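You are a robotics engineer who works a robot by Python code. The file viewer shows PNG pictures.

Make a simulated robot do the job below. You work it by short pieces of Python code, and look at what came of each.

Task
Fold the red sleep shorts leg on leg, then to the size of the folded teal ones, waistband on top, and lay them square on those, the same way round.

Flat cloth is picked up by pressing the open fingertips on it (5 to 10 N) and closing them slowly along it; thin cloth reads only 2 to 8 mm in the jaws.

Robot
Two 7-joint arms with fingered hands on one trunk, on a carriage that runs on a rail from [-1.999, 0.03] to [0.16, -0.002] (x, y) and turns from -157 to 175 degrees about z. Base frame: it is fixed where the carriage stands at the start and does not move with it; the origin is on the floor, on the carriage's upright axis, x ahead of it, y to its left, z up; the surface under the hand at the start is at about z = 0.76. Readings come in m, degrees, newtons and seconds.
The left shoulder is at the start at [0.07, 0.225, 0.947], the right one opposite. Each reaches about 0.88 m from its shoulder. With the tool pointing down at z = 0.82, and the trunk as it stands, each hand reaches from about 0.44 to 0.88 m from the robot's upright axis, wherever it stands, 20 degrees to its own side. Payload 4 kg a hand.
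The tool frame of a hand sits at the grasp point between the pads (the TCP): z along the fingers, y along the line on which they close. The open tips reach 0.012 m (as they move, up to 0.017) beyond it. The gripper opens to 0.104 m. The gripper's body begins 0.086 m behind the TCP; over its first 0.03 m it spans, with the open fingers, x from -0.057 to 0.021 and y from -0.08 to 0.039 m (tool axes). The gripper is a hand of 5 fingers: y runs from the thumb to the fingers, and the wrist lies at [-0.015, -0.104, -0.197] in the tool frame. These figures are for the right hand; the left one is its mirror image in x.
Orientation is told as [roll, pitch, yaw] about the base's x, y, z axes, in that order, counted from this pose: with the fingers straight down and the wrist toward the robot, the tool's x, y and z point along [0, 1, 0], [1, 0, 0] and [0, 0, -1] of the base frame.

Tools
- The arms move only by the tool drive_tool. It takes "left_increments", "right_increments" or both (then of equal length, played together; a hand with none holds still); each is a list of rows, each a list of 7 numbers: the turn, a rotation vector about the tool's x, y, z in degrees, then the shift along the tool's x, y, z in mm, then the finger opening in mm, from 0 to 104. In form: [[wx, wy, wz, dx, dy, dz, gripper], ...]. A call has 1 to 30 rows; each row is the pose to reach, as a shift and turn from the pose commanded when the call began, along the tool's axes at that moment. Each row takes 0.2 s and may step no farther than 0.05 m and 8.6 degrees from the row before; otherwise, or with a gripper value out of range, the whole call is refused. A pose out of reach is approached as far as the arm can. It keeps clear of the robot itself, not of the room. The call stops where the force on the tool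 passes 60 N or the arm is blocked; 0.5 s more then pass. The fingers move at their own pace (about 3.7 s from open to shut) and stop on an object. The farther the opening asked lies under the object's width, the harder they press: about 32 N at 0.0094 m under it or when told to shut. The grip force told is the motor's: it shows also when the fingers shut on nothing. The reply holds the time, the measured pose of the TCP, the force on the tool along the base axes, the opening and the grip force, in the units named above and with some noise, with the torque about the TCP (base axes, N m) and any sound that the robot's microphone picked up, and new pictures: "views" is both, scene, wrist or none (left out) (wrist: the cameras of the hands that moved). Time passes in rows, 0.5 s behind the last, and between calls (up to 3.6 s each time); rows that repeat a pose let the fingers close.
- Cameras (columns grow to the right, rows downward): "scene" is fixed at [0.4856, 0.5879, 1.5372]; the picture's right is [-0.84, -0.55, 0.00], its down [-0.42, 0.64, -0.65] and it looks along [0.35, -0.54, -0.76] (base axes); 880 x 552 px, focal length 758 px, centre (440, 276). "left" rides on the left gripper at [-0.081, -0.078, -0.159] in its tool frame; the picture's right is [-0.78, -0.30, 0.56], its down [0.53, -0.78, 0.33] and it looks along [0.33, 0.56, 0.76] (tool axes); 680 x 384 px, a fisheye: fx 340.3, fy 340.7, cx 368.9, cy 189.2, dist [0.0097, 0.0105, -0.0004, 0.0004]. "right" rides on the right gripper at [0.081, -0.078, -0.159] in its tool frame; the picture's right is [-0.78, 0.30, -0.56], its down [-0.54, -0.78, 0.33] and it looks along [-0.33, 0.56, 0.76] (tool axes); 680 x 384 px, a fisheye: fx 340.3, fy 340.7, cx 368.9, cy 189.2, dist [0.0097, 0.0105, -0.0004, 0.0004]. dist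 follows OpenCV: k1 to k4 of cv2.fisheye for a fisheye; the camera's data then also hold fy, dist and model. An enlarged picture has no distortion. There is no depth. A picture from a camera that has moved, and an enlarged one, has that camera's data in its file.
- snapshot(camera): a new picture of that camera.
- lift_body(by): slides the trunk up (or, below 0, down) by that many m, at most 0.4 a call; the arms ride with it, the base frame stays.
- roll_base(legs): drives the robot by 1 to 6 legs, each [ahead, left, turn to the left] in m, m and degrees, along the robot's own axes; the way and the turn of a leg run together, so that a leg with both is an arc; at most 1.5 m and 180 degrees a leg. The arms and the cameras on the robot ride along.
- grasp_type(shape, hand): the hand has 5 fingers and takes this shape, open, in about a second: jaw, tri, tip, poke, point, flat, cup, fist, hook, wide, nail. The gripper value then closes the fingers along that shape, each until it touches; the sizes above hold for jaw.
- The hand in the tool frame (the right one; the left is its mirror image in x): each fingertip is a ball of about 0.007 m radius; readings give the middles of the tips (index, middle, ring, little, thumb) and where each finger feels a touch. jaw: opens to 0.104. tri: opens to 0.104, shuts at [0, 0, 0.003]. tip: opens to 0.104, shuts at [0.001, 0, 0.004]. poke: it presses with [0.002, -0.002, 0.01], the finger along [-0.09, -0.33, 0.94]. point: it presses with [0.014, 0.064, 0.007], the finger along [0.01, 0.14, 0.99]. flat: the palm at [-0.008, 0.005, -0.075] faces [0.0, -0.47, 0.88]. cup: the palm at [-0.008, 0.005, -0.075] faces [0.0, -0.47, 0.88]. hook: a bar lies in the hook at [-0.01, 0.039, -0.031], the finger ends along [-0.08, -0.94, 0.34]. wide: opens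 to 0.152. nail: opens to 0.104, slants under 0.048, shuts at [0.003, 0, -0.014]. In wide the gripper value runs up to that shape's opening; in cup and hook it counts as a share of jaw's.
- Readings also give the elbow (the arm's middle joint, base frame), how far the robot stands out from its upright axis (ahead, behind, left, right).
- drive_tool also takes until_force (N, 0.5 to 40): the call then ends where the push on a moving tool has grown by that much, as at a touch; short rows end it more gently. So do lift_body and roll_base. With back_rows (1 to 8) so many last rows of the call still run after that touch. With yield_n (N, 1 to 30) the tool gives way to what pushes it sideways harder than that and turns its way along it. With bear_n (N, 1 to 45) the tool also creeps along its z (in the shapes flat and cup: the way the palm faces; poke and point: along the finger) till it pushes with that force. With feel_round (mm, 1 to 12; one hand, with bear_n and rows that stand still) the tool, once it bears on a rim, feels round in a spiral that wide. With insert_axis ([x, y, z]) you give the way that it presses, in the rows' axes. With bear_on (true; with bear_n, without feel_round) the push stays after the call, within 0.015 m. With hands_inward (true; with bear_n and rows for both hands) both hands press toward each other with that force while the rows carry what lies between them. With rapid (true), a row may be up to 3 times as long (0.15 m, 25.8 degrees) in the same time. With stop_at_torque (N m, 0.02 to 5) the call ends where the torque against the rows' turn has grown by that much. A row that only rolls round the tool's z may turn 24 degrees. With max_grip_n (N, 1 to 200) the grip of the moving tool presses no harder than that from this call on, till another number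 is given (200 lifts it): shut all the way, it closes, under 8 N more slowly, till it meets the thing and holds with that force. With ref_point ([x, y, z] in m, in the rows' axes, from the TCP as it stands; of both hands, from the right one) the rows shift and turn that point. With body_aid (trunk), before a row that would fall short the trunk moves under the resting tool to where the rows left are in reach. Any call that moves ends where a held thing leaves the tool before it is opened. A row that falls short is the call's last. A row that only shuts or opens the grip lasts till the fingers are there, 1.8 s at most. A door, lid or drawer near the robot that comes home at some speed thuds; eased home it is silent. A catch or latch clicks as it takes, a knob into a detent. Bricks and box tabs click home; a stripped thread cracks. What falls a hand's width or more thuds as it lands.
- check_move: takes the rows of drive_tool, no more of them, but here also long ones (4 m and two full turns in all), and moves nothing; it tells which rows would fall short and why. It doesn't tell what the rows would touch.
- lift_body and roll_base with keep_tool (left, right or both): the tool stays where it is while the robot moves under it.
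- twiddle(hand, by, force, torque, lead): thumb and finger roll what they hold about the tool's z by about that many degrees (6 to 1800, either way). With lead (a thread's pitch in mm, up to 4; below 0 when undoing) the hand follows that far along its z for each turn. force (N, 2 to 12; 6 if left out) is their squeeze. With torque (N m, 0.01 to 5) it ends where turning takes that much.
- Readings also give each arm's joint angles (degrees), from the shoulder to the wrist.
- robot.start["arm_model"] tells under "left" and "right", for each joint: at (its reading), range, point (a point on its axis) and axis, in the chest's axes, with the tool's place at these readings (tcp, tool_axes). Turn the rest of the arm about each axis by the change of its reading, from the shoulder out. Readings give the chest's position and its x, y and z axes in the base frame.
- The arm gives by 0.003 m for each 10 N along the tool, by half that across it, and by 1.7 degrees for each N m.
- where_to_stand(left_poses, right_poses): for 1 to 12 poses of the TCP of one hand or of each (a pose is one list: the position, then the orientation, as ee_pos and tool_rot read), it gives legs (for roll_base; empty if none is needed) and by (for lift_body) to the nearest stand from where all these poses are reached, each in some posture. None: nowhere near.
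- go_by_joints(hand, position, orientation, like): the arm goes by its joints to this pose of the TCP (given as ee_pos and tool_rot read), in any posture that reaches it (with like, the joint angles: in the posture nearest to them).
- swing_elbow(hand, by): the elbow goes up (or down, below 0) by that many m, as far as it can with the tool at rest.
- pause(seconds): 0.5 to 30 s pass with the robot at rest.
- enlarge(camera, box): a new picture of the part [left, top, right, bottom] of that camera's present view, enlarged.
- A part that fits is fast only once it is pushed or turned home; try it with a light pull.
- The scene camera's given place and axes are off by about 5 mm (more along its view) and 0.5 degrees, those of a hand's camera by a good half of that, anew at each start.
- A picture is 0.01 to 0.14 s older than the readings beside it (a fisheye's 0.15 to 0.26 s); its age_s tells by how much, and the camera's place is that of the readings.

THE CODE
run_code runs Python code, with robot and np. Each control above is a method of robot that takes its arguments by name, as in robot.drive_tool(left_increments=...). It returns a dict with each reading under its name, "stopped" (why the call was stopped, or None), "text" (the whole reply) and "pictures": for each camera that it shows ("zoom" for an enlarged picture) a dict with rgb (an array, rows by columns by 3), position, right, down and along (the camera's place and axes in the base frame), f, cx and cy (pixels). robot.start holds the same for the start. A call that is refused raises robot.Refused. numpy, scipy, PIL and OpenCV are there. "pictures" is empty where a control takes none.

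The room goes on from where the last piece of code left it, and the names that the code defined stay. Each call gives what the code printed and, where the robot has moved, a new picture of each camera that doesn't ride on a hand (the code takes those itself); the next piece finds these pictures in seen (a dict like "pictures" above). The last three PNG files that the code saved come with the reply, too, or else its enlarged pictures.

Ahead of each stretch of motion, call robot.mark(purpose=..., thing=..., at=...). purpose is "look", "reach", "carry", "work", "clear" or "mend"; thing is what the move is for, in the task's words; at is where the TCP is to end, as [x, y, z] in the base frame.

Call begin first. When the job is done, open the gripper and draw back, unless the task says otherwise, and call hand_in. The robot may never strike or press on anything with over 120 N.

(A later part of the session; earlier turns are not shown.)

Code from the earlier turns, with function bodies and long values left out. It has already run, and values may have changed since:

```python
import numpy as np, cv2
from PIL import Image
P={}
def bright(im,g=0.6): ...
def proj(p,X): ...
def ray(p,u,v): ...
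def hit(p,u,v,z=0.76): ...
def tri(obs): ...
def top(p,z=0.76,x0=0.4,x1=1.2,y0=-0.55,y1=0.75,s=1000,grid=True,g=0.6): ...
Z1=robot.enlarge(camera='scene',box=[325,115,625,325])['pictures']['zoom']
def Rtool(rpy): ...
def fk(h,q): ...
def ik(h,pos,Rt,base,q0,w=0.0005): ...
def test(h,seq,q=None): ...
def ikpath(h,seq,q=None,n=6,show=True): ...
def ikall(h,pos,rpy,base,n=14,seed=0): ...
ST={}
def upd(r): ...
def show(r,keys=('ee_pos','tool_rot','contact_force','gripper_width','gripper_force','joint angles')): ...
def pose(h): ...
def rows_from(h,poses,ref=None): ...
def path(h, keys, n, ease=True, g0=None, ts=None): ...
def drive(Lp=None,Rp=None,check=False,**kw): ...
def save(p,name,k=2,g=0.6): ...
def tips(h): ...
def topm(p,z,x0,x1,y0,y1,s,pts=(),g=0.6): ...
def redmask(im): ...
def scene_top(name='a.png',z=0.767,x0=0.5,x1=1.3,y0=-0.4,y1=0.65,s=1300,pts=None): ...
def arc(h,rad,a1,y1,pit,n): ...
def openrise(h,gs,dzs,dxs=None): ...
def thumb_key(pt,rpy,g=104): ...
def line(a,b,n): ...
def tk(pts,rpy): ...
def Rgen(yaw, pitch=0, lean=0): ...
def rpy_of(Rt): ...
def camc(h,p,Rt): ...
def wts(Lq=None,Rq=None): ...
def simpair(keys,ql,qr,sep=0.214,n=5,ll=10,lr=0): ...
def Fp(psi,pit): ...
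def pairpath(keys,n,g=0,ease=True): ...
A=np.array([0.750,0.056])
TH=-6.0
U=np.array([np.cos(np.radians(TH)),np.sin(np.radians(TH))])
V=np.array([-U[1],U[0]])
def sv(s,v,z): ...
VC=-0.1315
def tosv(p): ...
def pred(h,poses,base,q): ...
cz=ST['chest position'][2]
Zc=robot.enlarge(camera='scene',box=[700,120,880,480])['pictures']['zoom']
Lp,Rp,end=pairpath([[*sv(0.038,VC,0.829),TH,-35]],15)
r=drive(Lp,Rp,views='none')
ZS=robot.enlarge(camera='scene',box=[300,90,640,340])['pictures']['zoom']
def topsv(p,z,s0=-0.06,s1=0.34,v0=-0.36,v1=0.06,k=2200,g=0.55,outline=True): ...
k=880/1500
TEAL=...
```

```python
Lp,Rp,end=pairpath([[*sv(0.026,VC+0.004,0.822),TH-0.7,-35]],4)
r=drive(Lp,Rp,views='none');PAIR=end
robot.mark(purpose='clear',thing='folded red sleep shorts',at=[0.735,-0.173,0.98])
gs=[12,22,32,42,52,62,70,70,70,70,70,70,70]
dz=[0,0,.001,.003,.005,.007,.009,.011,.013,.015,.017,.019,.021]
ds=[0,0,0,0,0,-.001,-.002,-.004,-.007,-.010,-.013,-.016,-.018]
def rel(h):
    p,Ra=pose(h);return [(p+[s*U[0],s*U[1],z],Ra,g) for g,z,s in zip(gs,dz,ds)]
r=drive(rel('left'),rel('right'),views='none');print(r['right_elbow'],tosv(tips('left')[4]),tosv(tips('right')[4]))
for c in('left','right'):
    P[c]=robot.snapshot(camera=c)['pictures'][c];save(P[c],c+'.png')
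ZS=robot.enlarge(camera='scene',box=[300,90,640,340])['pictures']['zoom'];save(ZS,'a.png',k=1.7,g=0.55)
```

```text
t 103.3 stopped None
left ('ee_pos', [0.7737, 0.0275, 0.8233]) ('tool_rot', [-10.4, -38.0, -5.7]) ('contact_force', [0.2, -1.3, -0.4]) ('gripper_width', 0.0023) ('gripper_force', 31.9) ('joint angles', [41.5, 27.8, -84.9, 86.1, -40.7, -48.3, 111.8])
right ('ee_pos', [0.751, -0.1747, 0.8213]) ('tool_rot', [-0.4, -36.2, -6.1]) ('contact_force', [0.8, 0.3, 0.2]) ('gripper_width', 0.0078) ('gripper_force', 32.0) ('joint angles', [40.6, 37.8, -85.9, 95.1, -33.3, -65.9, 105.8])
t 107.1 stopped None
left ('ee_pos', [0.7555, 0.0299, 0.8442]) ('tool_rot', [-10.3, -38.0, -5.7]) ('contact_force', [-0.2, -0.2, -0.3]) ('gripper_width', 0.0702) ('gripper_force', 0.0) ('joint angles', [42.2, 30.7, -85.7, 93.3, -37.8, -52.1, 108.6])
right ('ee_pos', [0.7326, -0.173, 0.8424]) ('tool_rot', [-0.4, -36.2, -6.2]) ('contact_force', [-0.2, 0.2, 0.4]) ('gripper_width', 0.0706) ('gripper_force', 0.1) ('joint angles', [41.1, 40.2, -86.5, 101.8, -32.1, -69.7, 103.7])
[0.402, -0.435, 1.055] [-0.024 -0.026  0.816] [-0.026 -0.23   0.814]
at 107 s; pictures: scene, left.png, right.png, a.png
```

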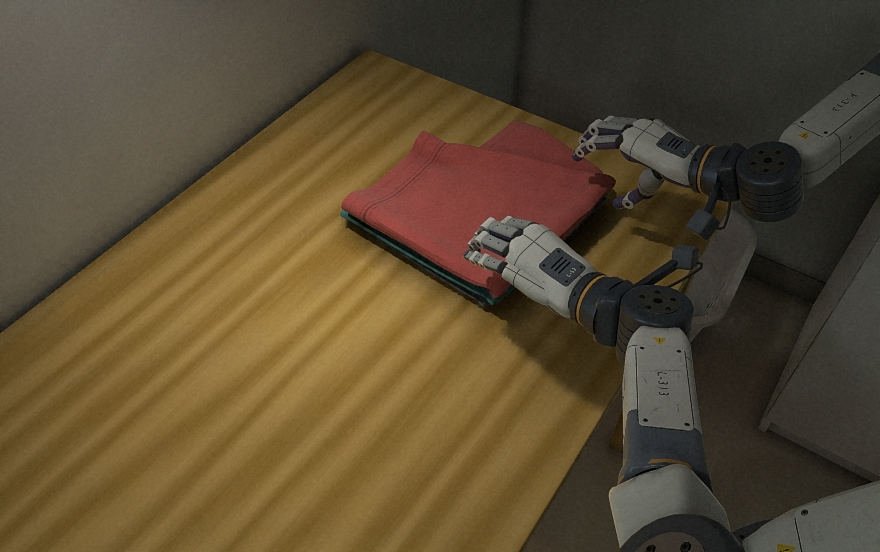

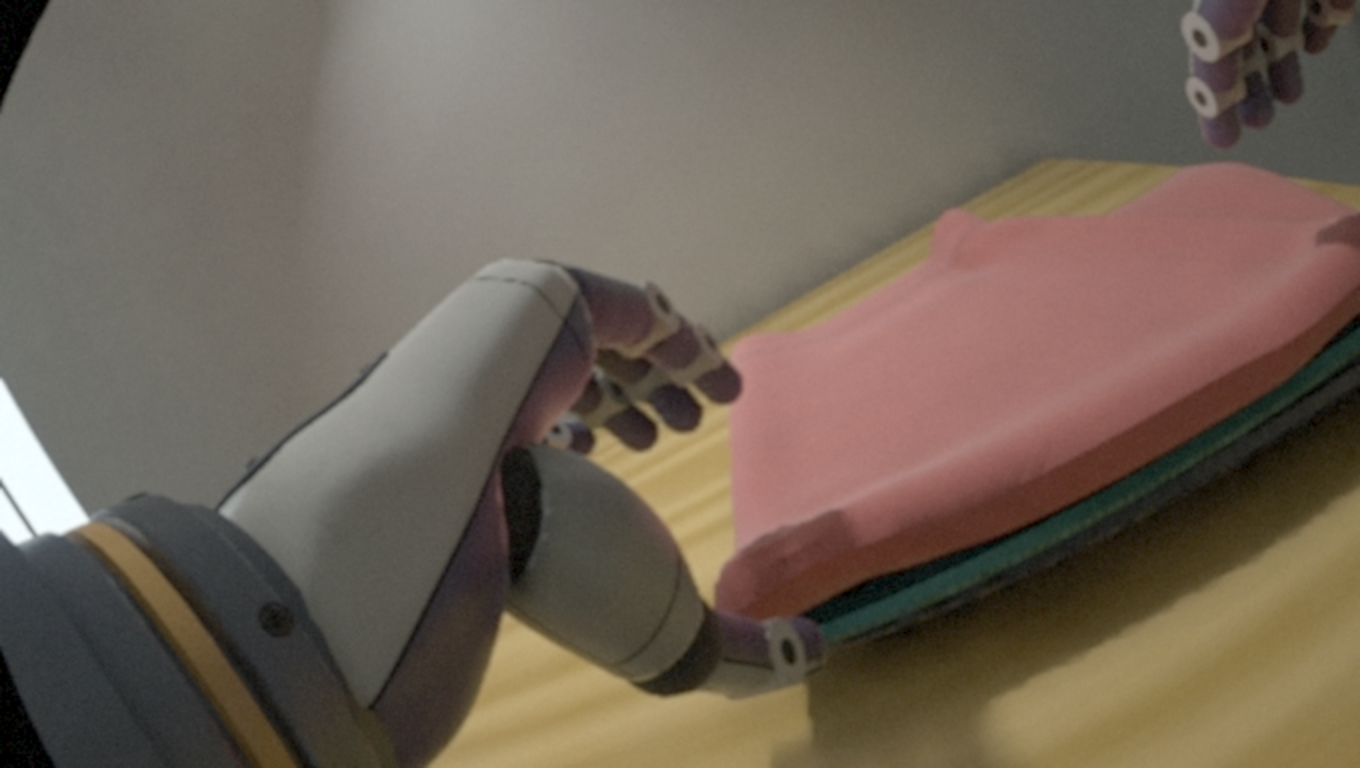

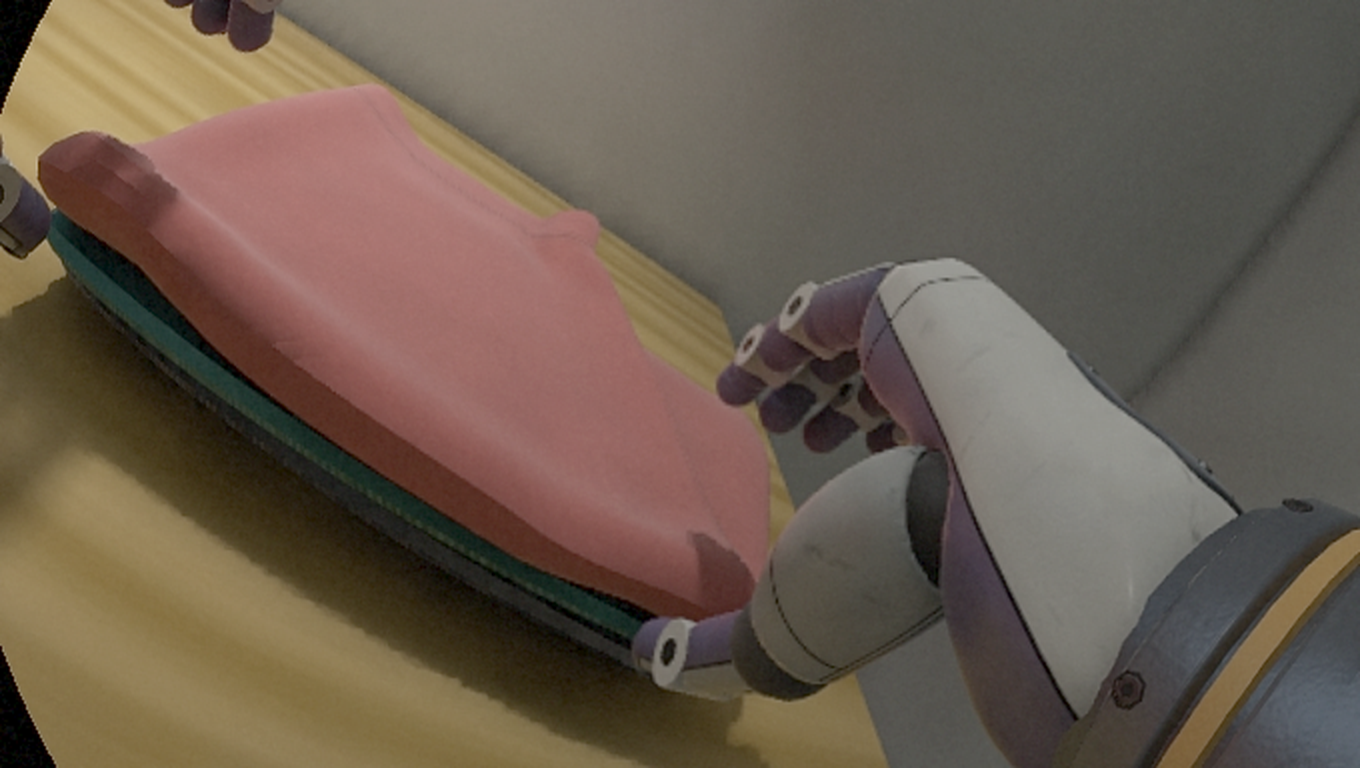

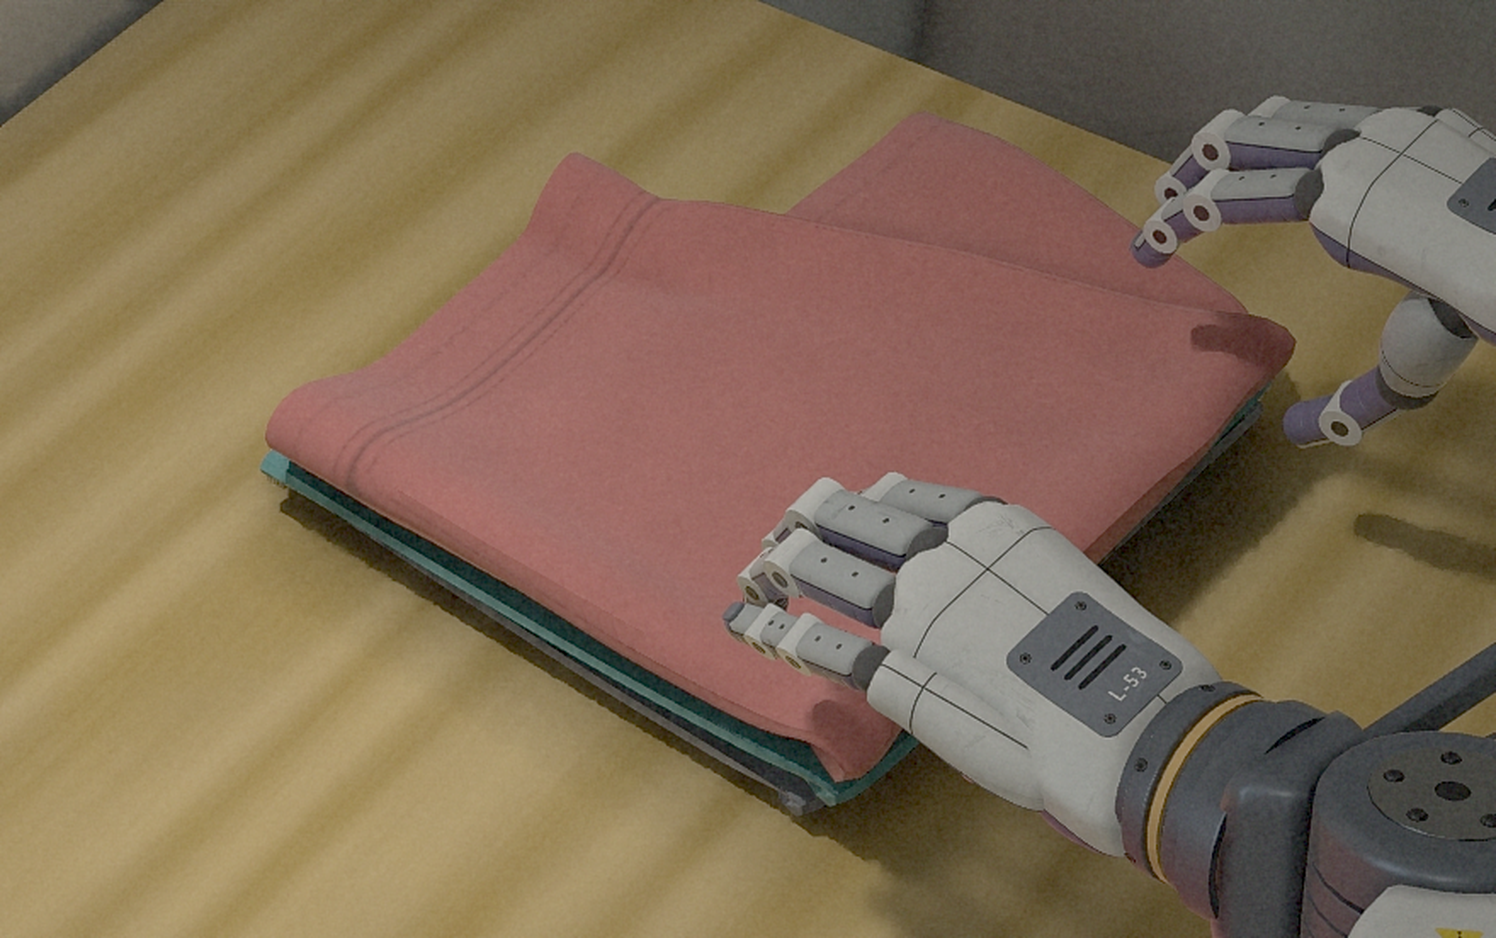

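```python
Zb=robot.enlarge(camera='right',box=[200,70,340,170])['pictures']['zoom'];save(Zb,'b.png',k=1.5,g=0.55)
Zl=robot.enlarge(camera='left',box=[400,70,560,170])['pictures']['zoom'];save(Zl,'c.png',k=1.5,g=0.55)
Image.fromarray(np.hstack([topsv(ZS,0.80),topsv(ZS,0.812)])).save('a.png')
X,e=tri([(P['left'],955/2,210/2),(P['right'],580/2,210/2),(ZS,575/1.7,153/1.7)]);print('bump',tosv(X),e)
X,e=tri([(P['left'],750/2,337/2),(P['right'],372/2,86/2),(ZS,300/1.7,387/1.7)]);print('spine top',tosv(X),e)
X,e=tri([(P['left'],930/2,258/2),(P['right'],535/2,228/2),(ZS,527/1.7,228/1.7)]);print('bump foot',tosv(X),e)
```

```text
bump [ 0.25  -0.16   0.831] [array([-2.3,  0.5]), array([6.3, 0.3]), array([-1.5,  9.3])]
spine top [ 0.252 -0.008  0.82 ] [array([-2. ,  1.9]), array([ 5.4, -0.4]), array([0.9, 6. ])]
bump foot [ 0.258 -0.138  0.806] [array([2.5, 1.1]), array([ 3.4, -3.6]), array([-2. ,  6.7])]
at 107 s; pictures: b.png, c.png, a.png
```

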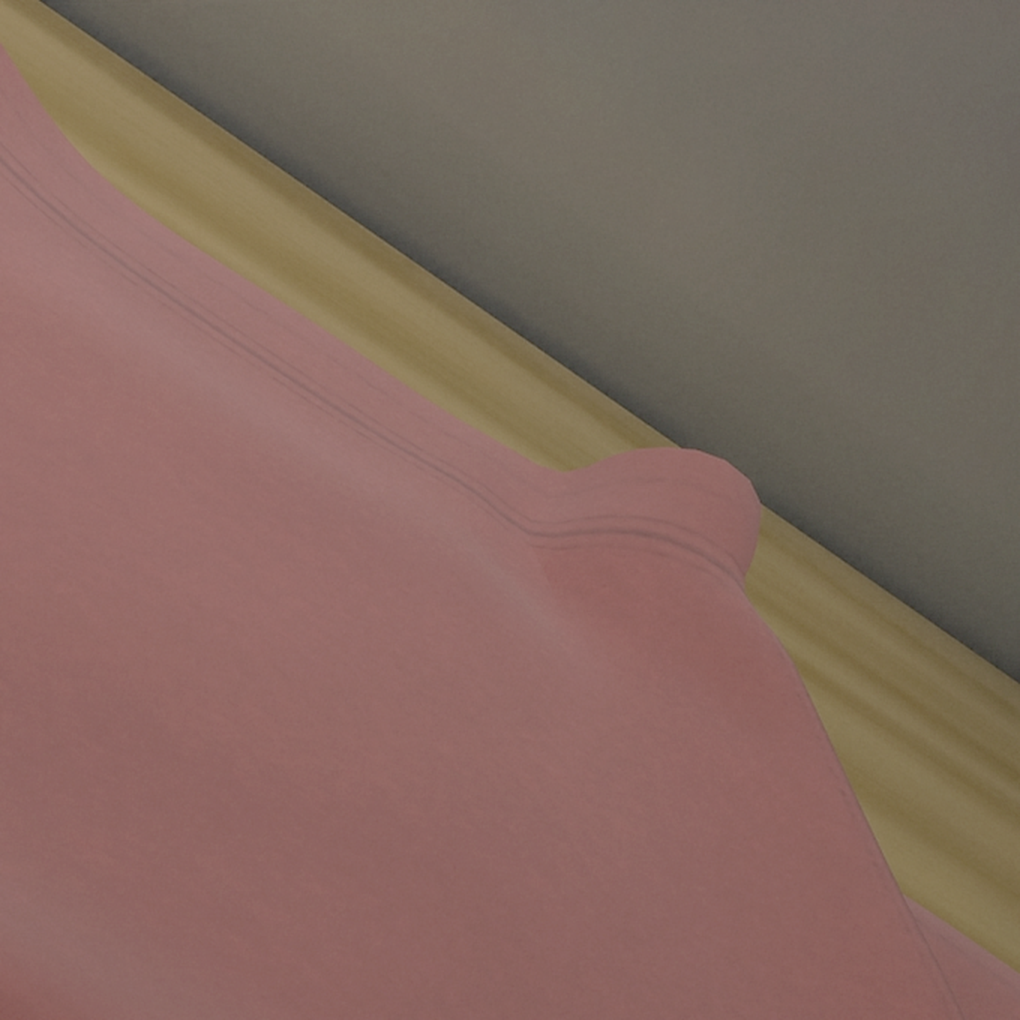

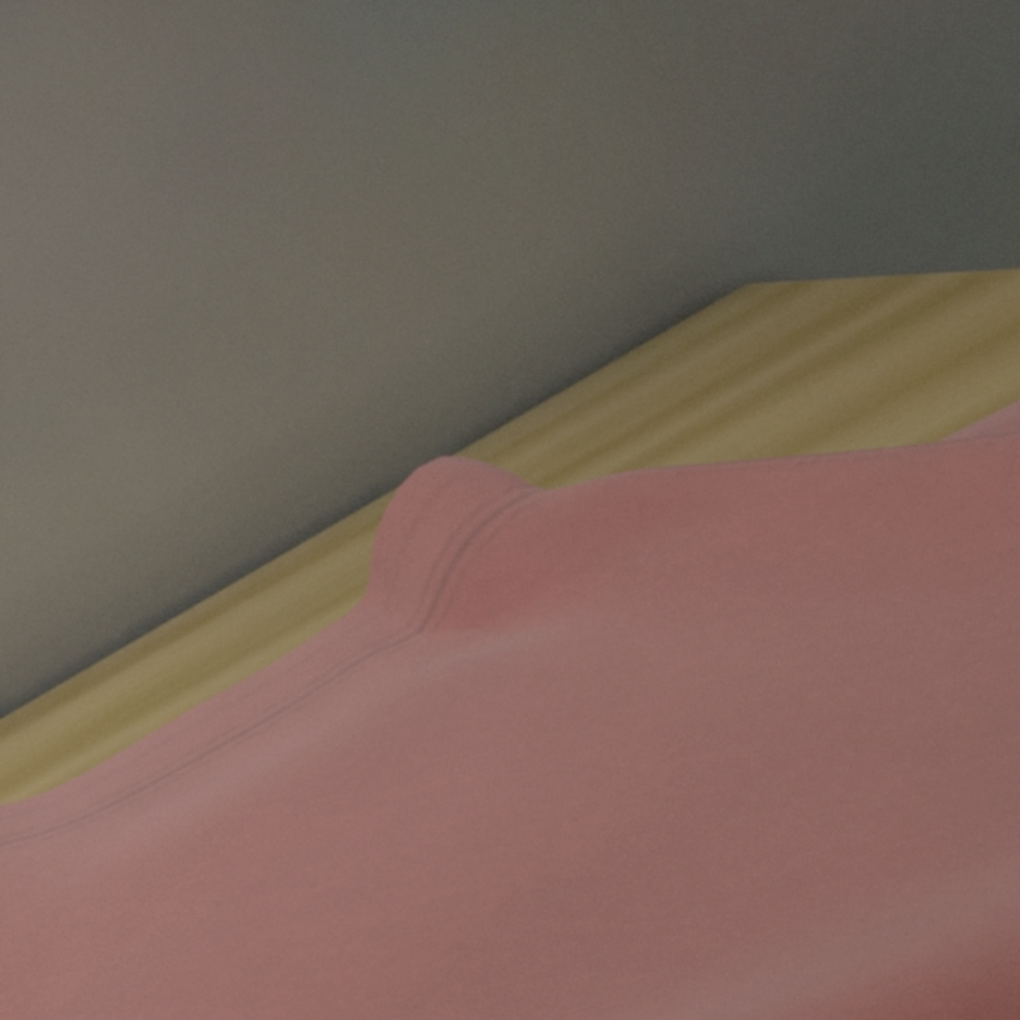

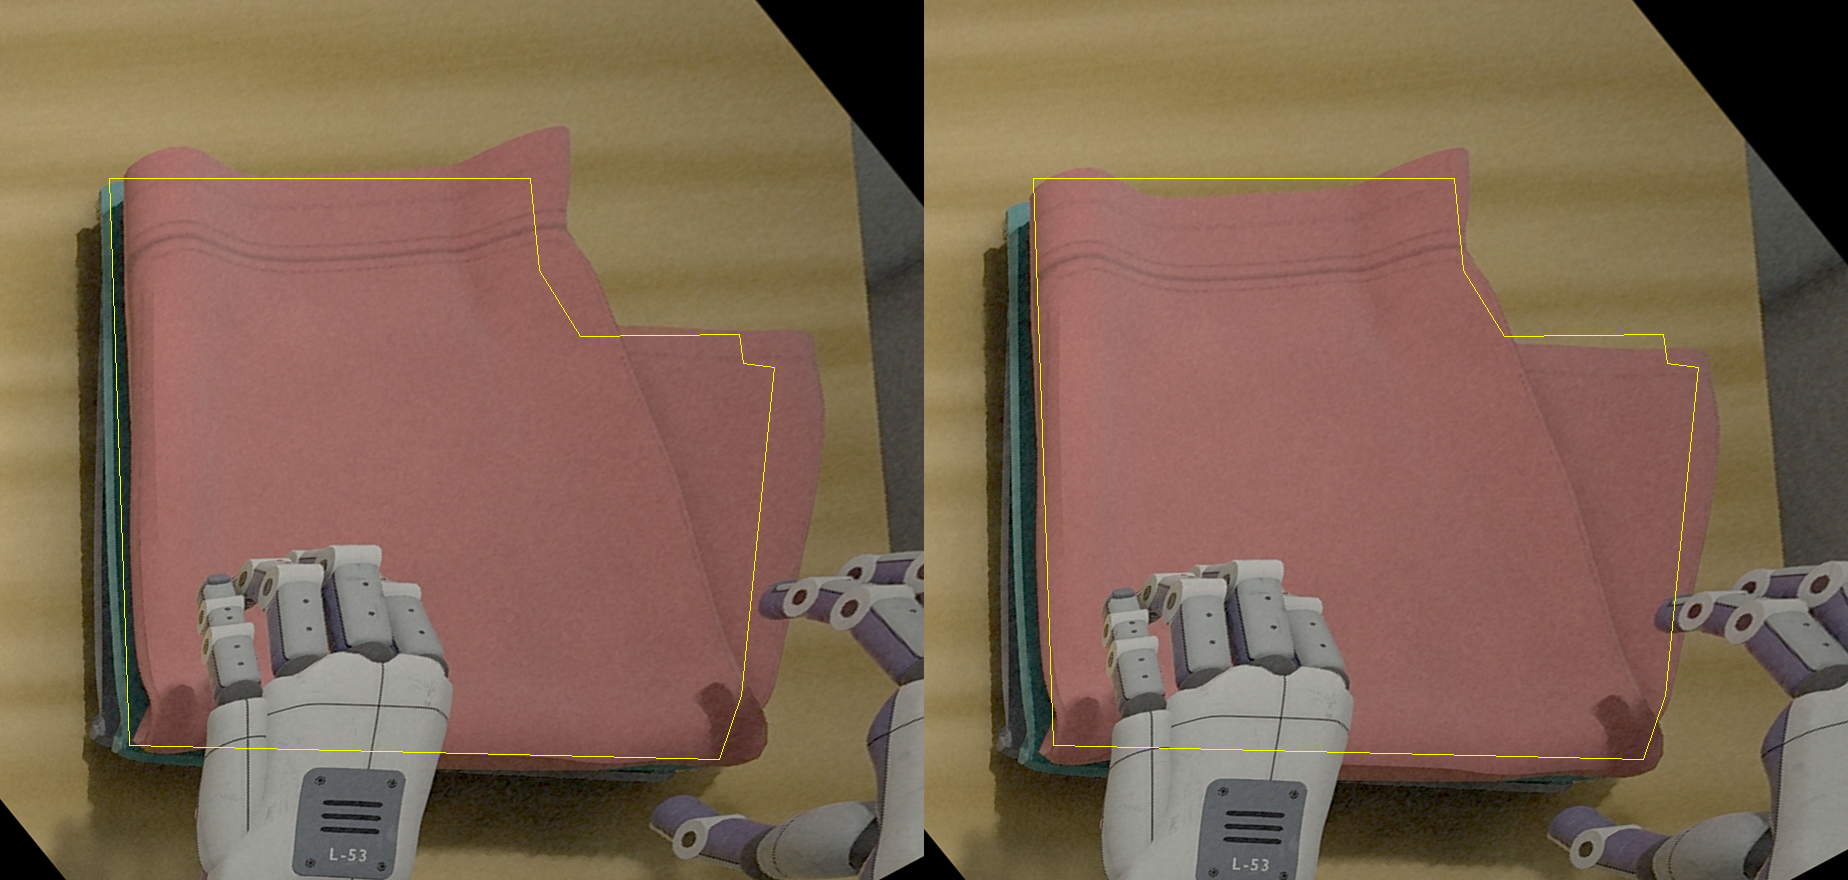

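```python
r=upd(robot.lift_body(by=0.17));show(r)
for c in('left','right'):
    P[c]=robot.snapshot(camera=c)['pictures'][c]
save(P['right'],'right.png')
Image.fromarray(np.hstack([topsv(P['left'],0.81),topsv(P['right'],0.81)])).save('b.png')
ZS=robot.enlarge(camera='scene',box=[300,90,640,340])['pictures']['zoom'];save(ZS,'a.png',k=1.7,g=0.55)
```

```text
t 109.8 stopped None
left ('ee_pos', [0.7556, 0.0296, 1.0137]) ('tool_rot', [-10.3, -38.0, -5.7]) ('contact_force', [-0.5, -0.2, -0.7]) ('gripper_width', 0.0702) ('gripper_force', 0.1) ('joint angles', [42.1, 30.6, -85.7, 93.1, -37.9, -52.1, 108.8])
right ('ee_pos', [0.733, -0.173, 1.0114]) ('tool_rot', [-0.4, -36.2, -6.2]) ('contact_force', [-0.1, -0.3, 0.5]) ('gripper_width', 0.0706) ('gripper_force', 0.0) ('joint angles', [41.0, 40.1, -86.6, 101.5, -32.2, -69.6, 103.9])
at 110 s; pictures: scene, right.png, b.png, a.png
```

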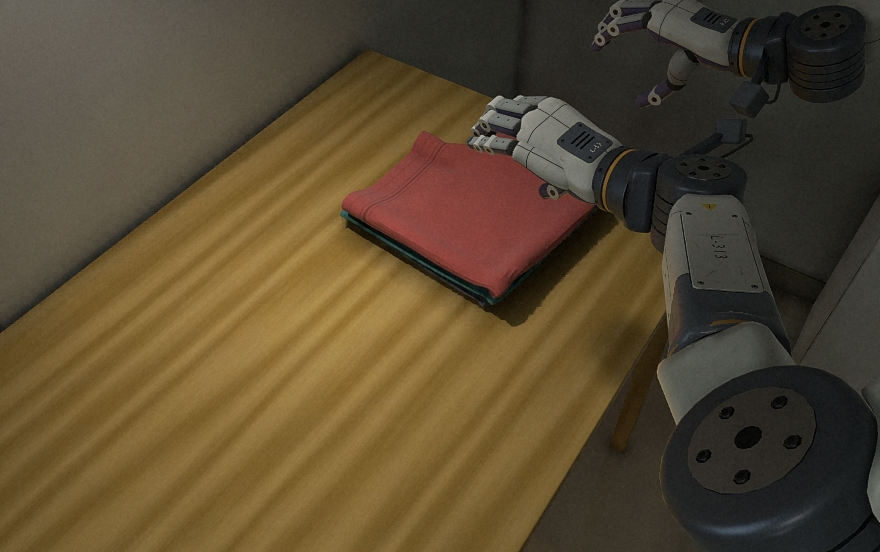

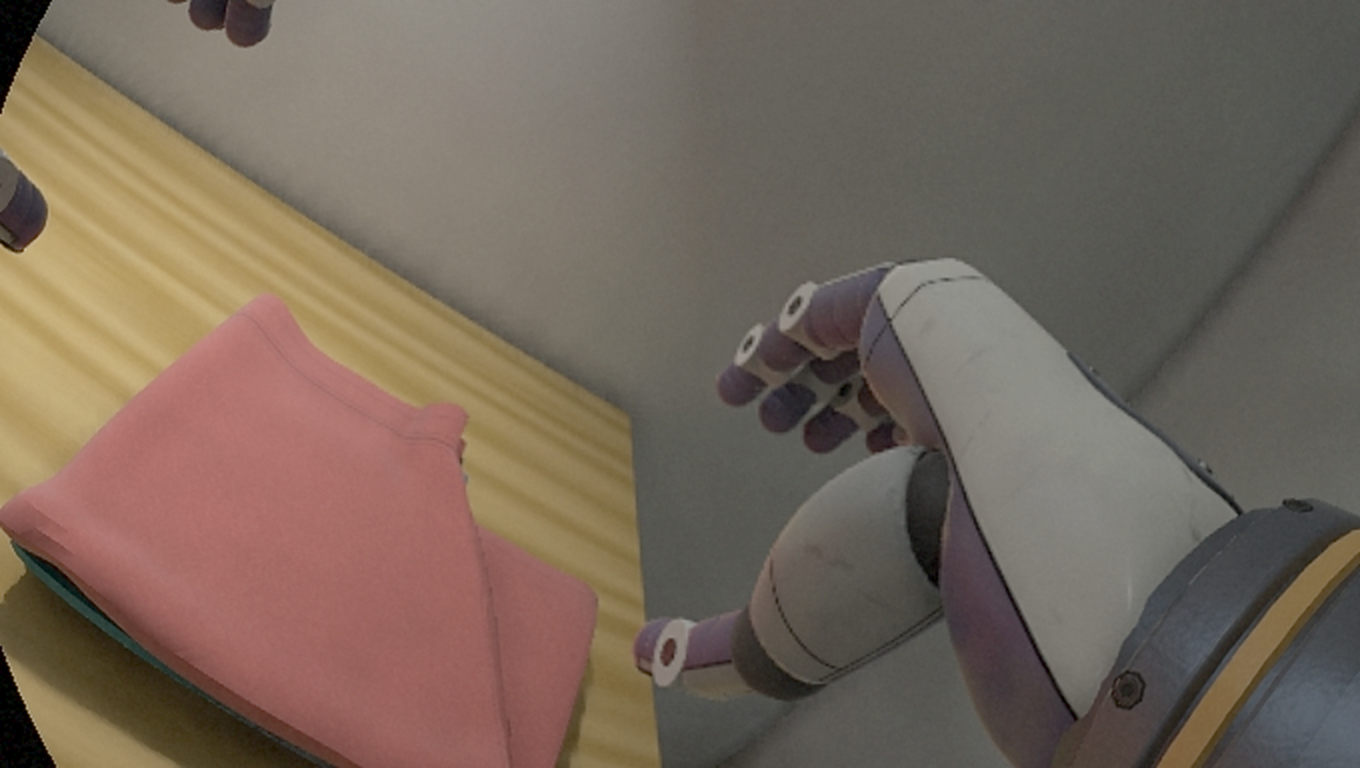

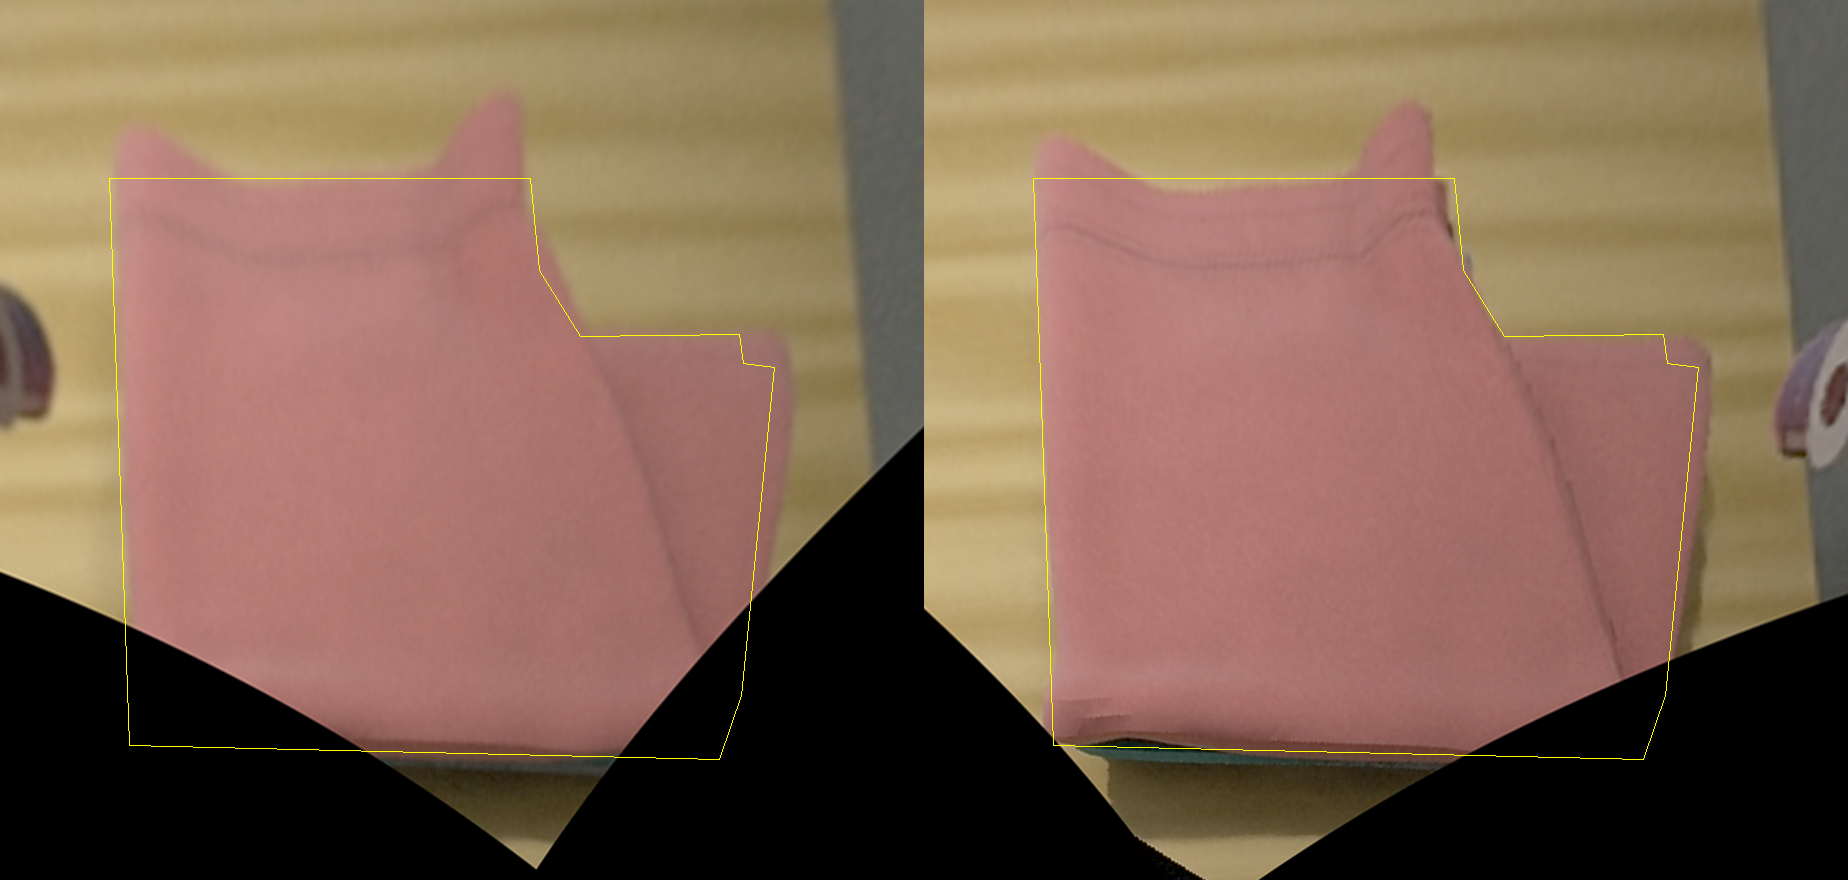

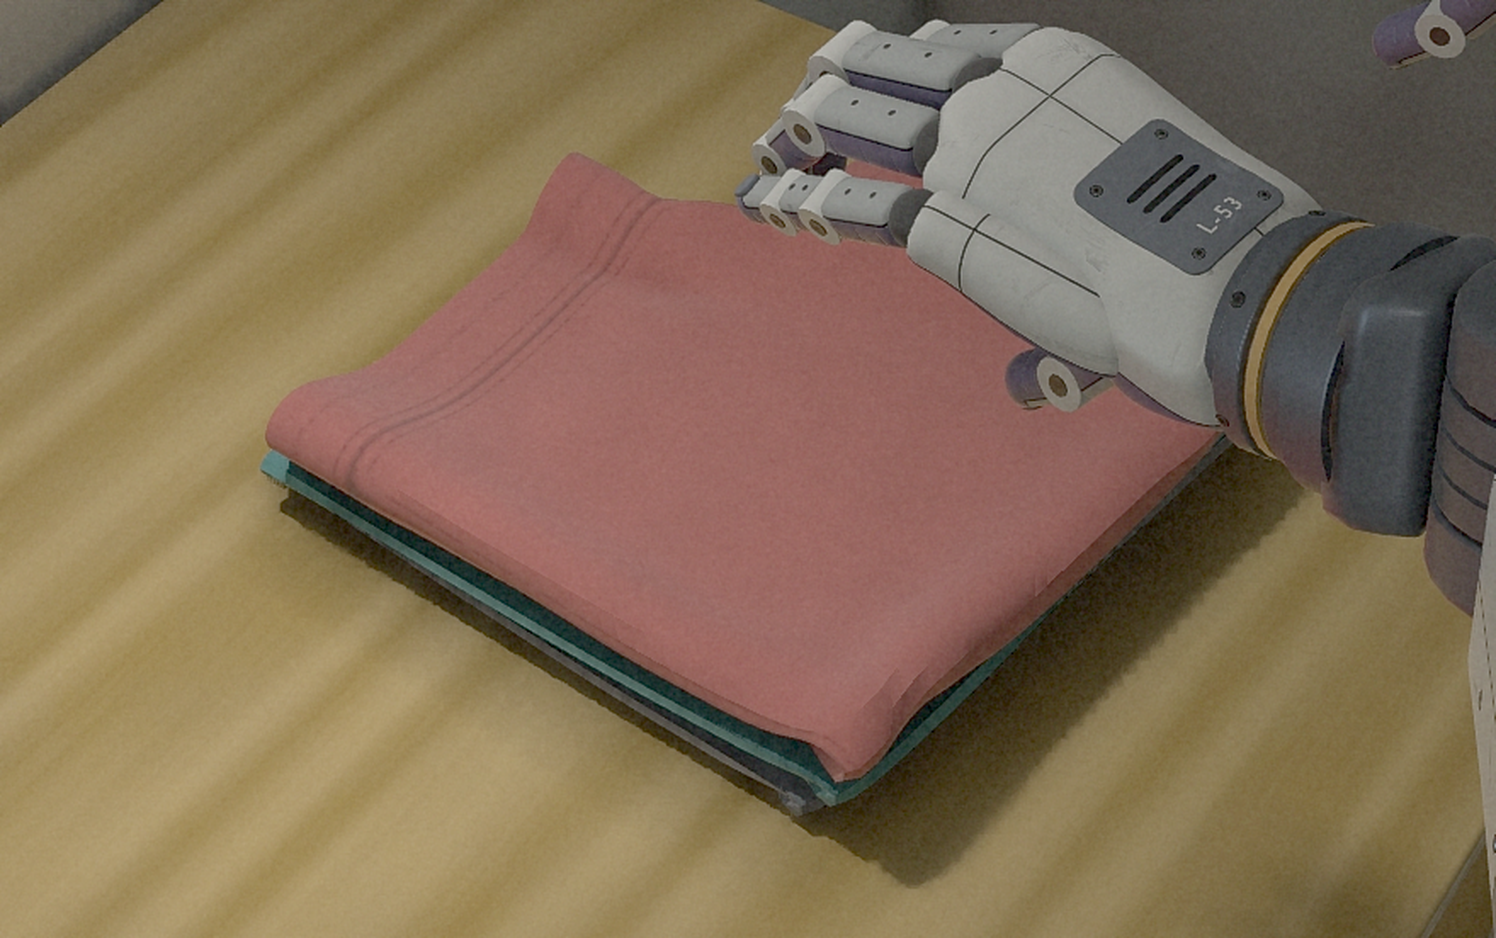

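Request:
hand_in()

```text
Handed in.
```

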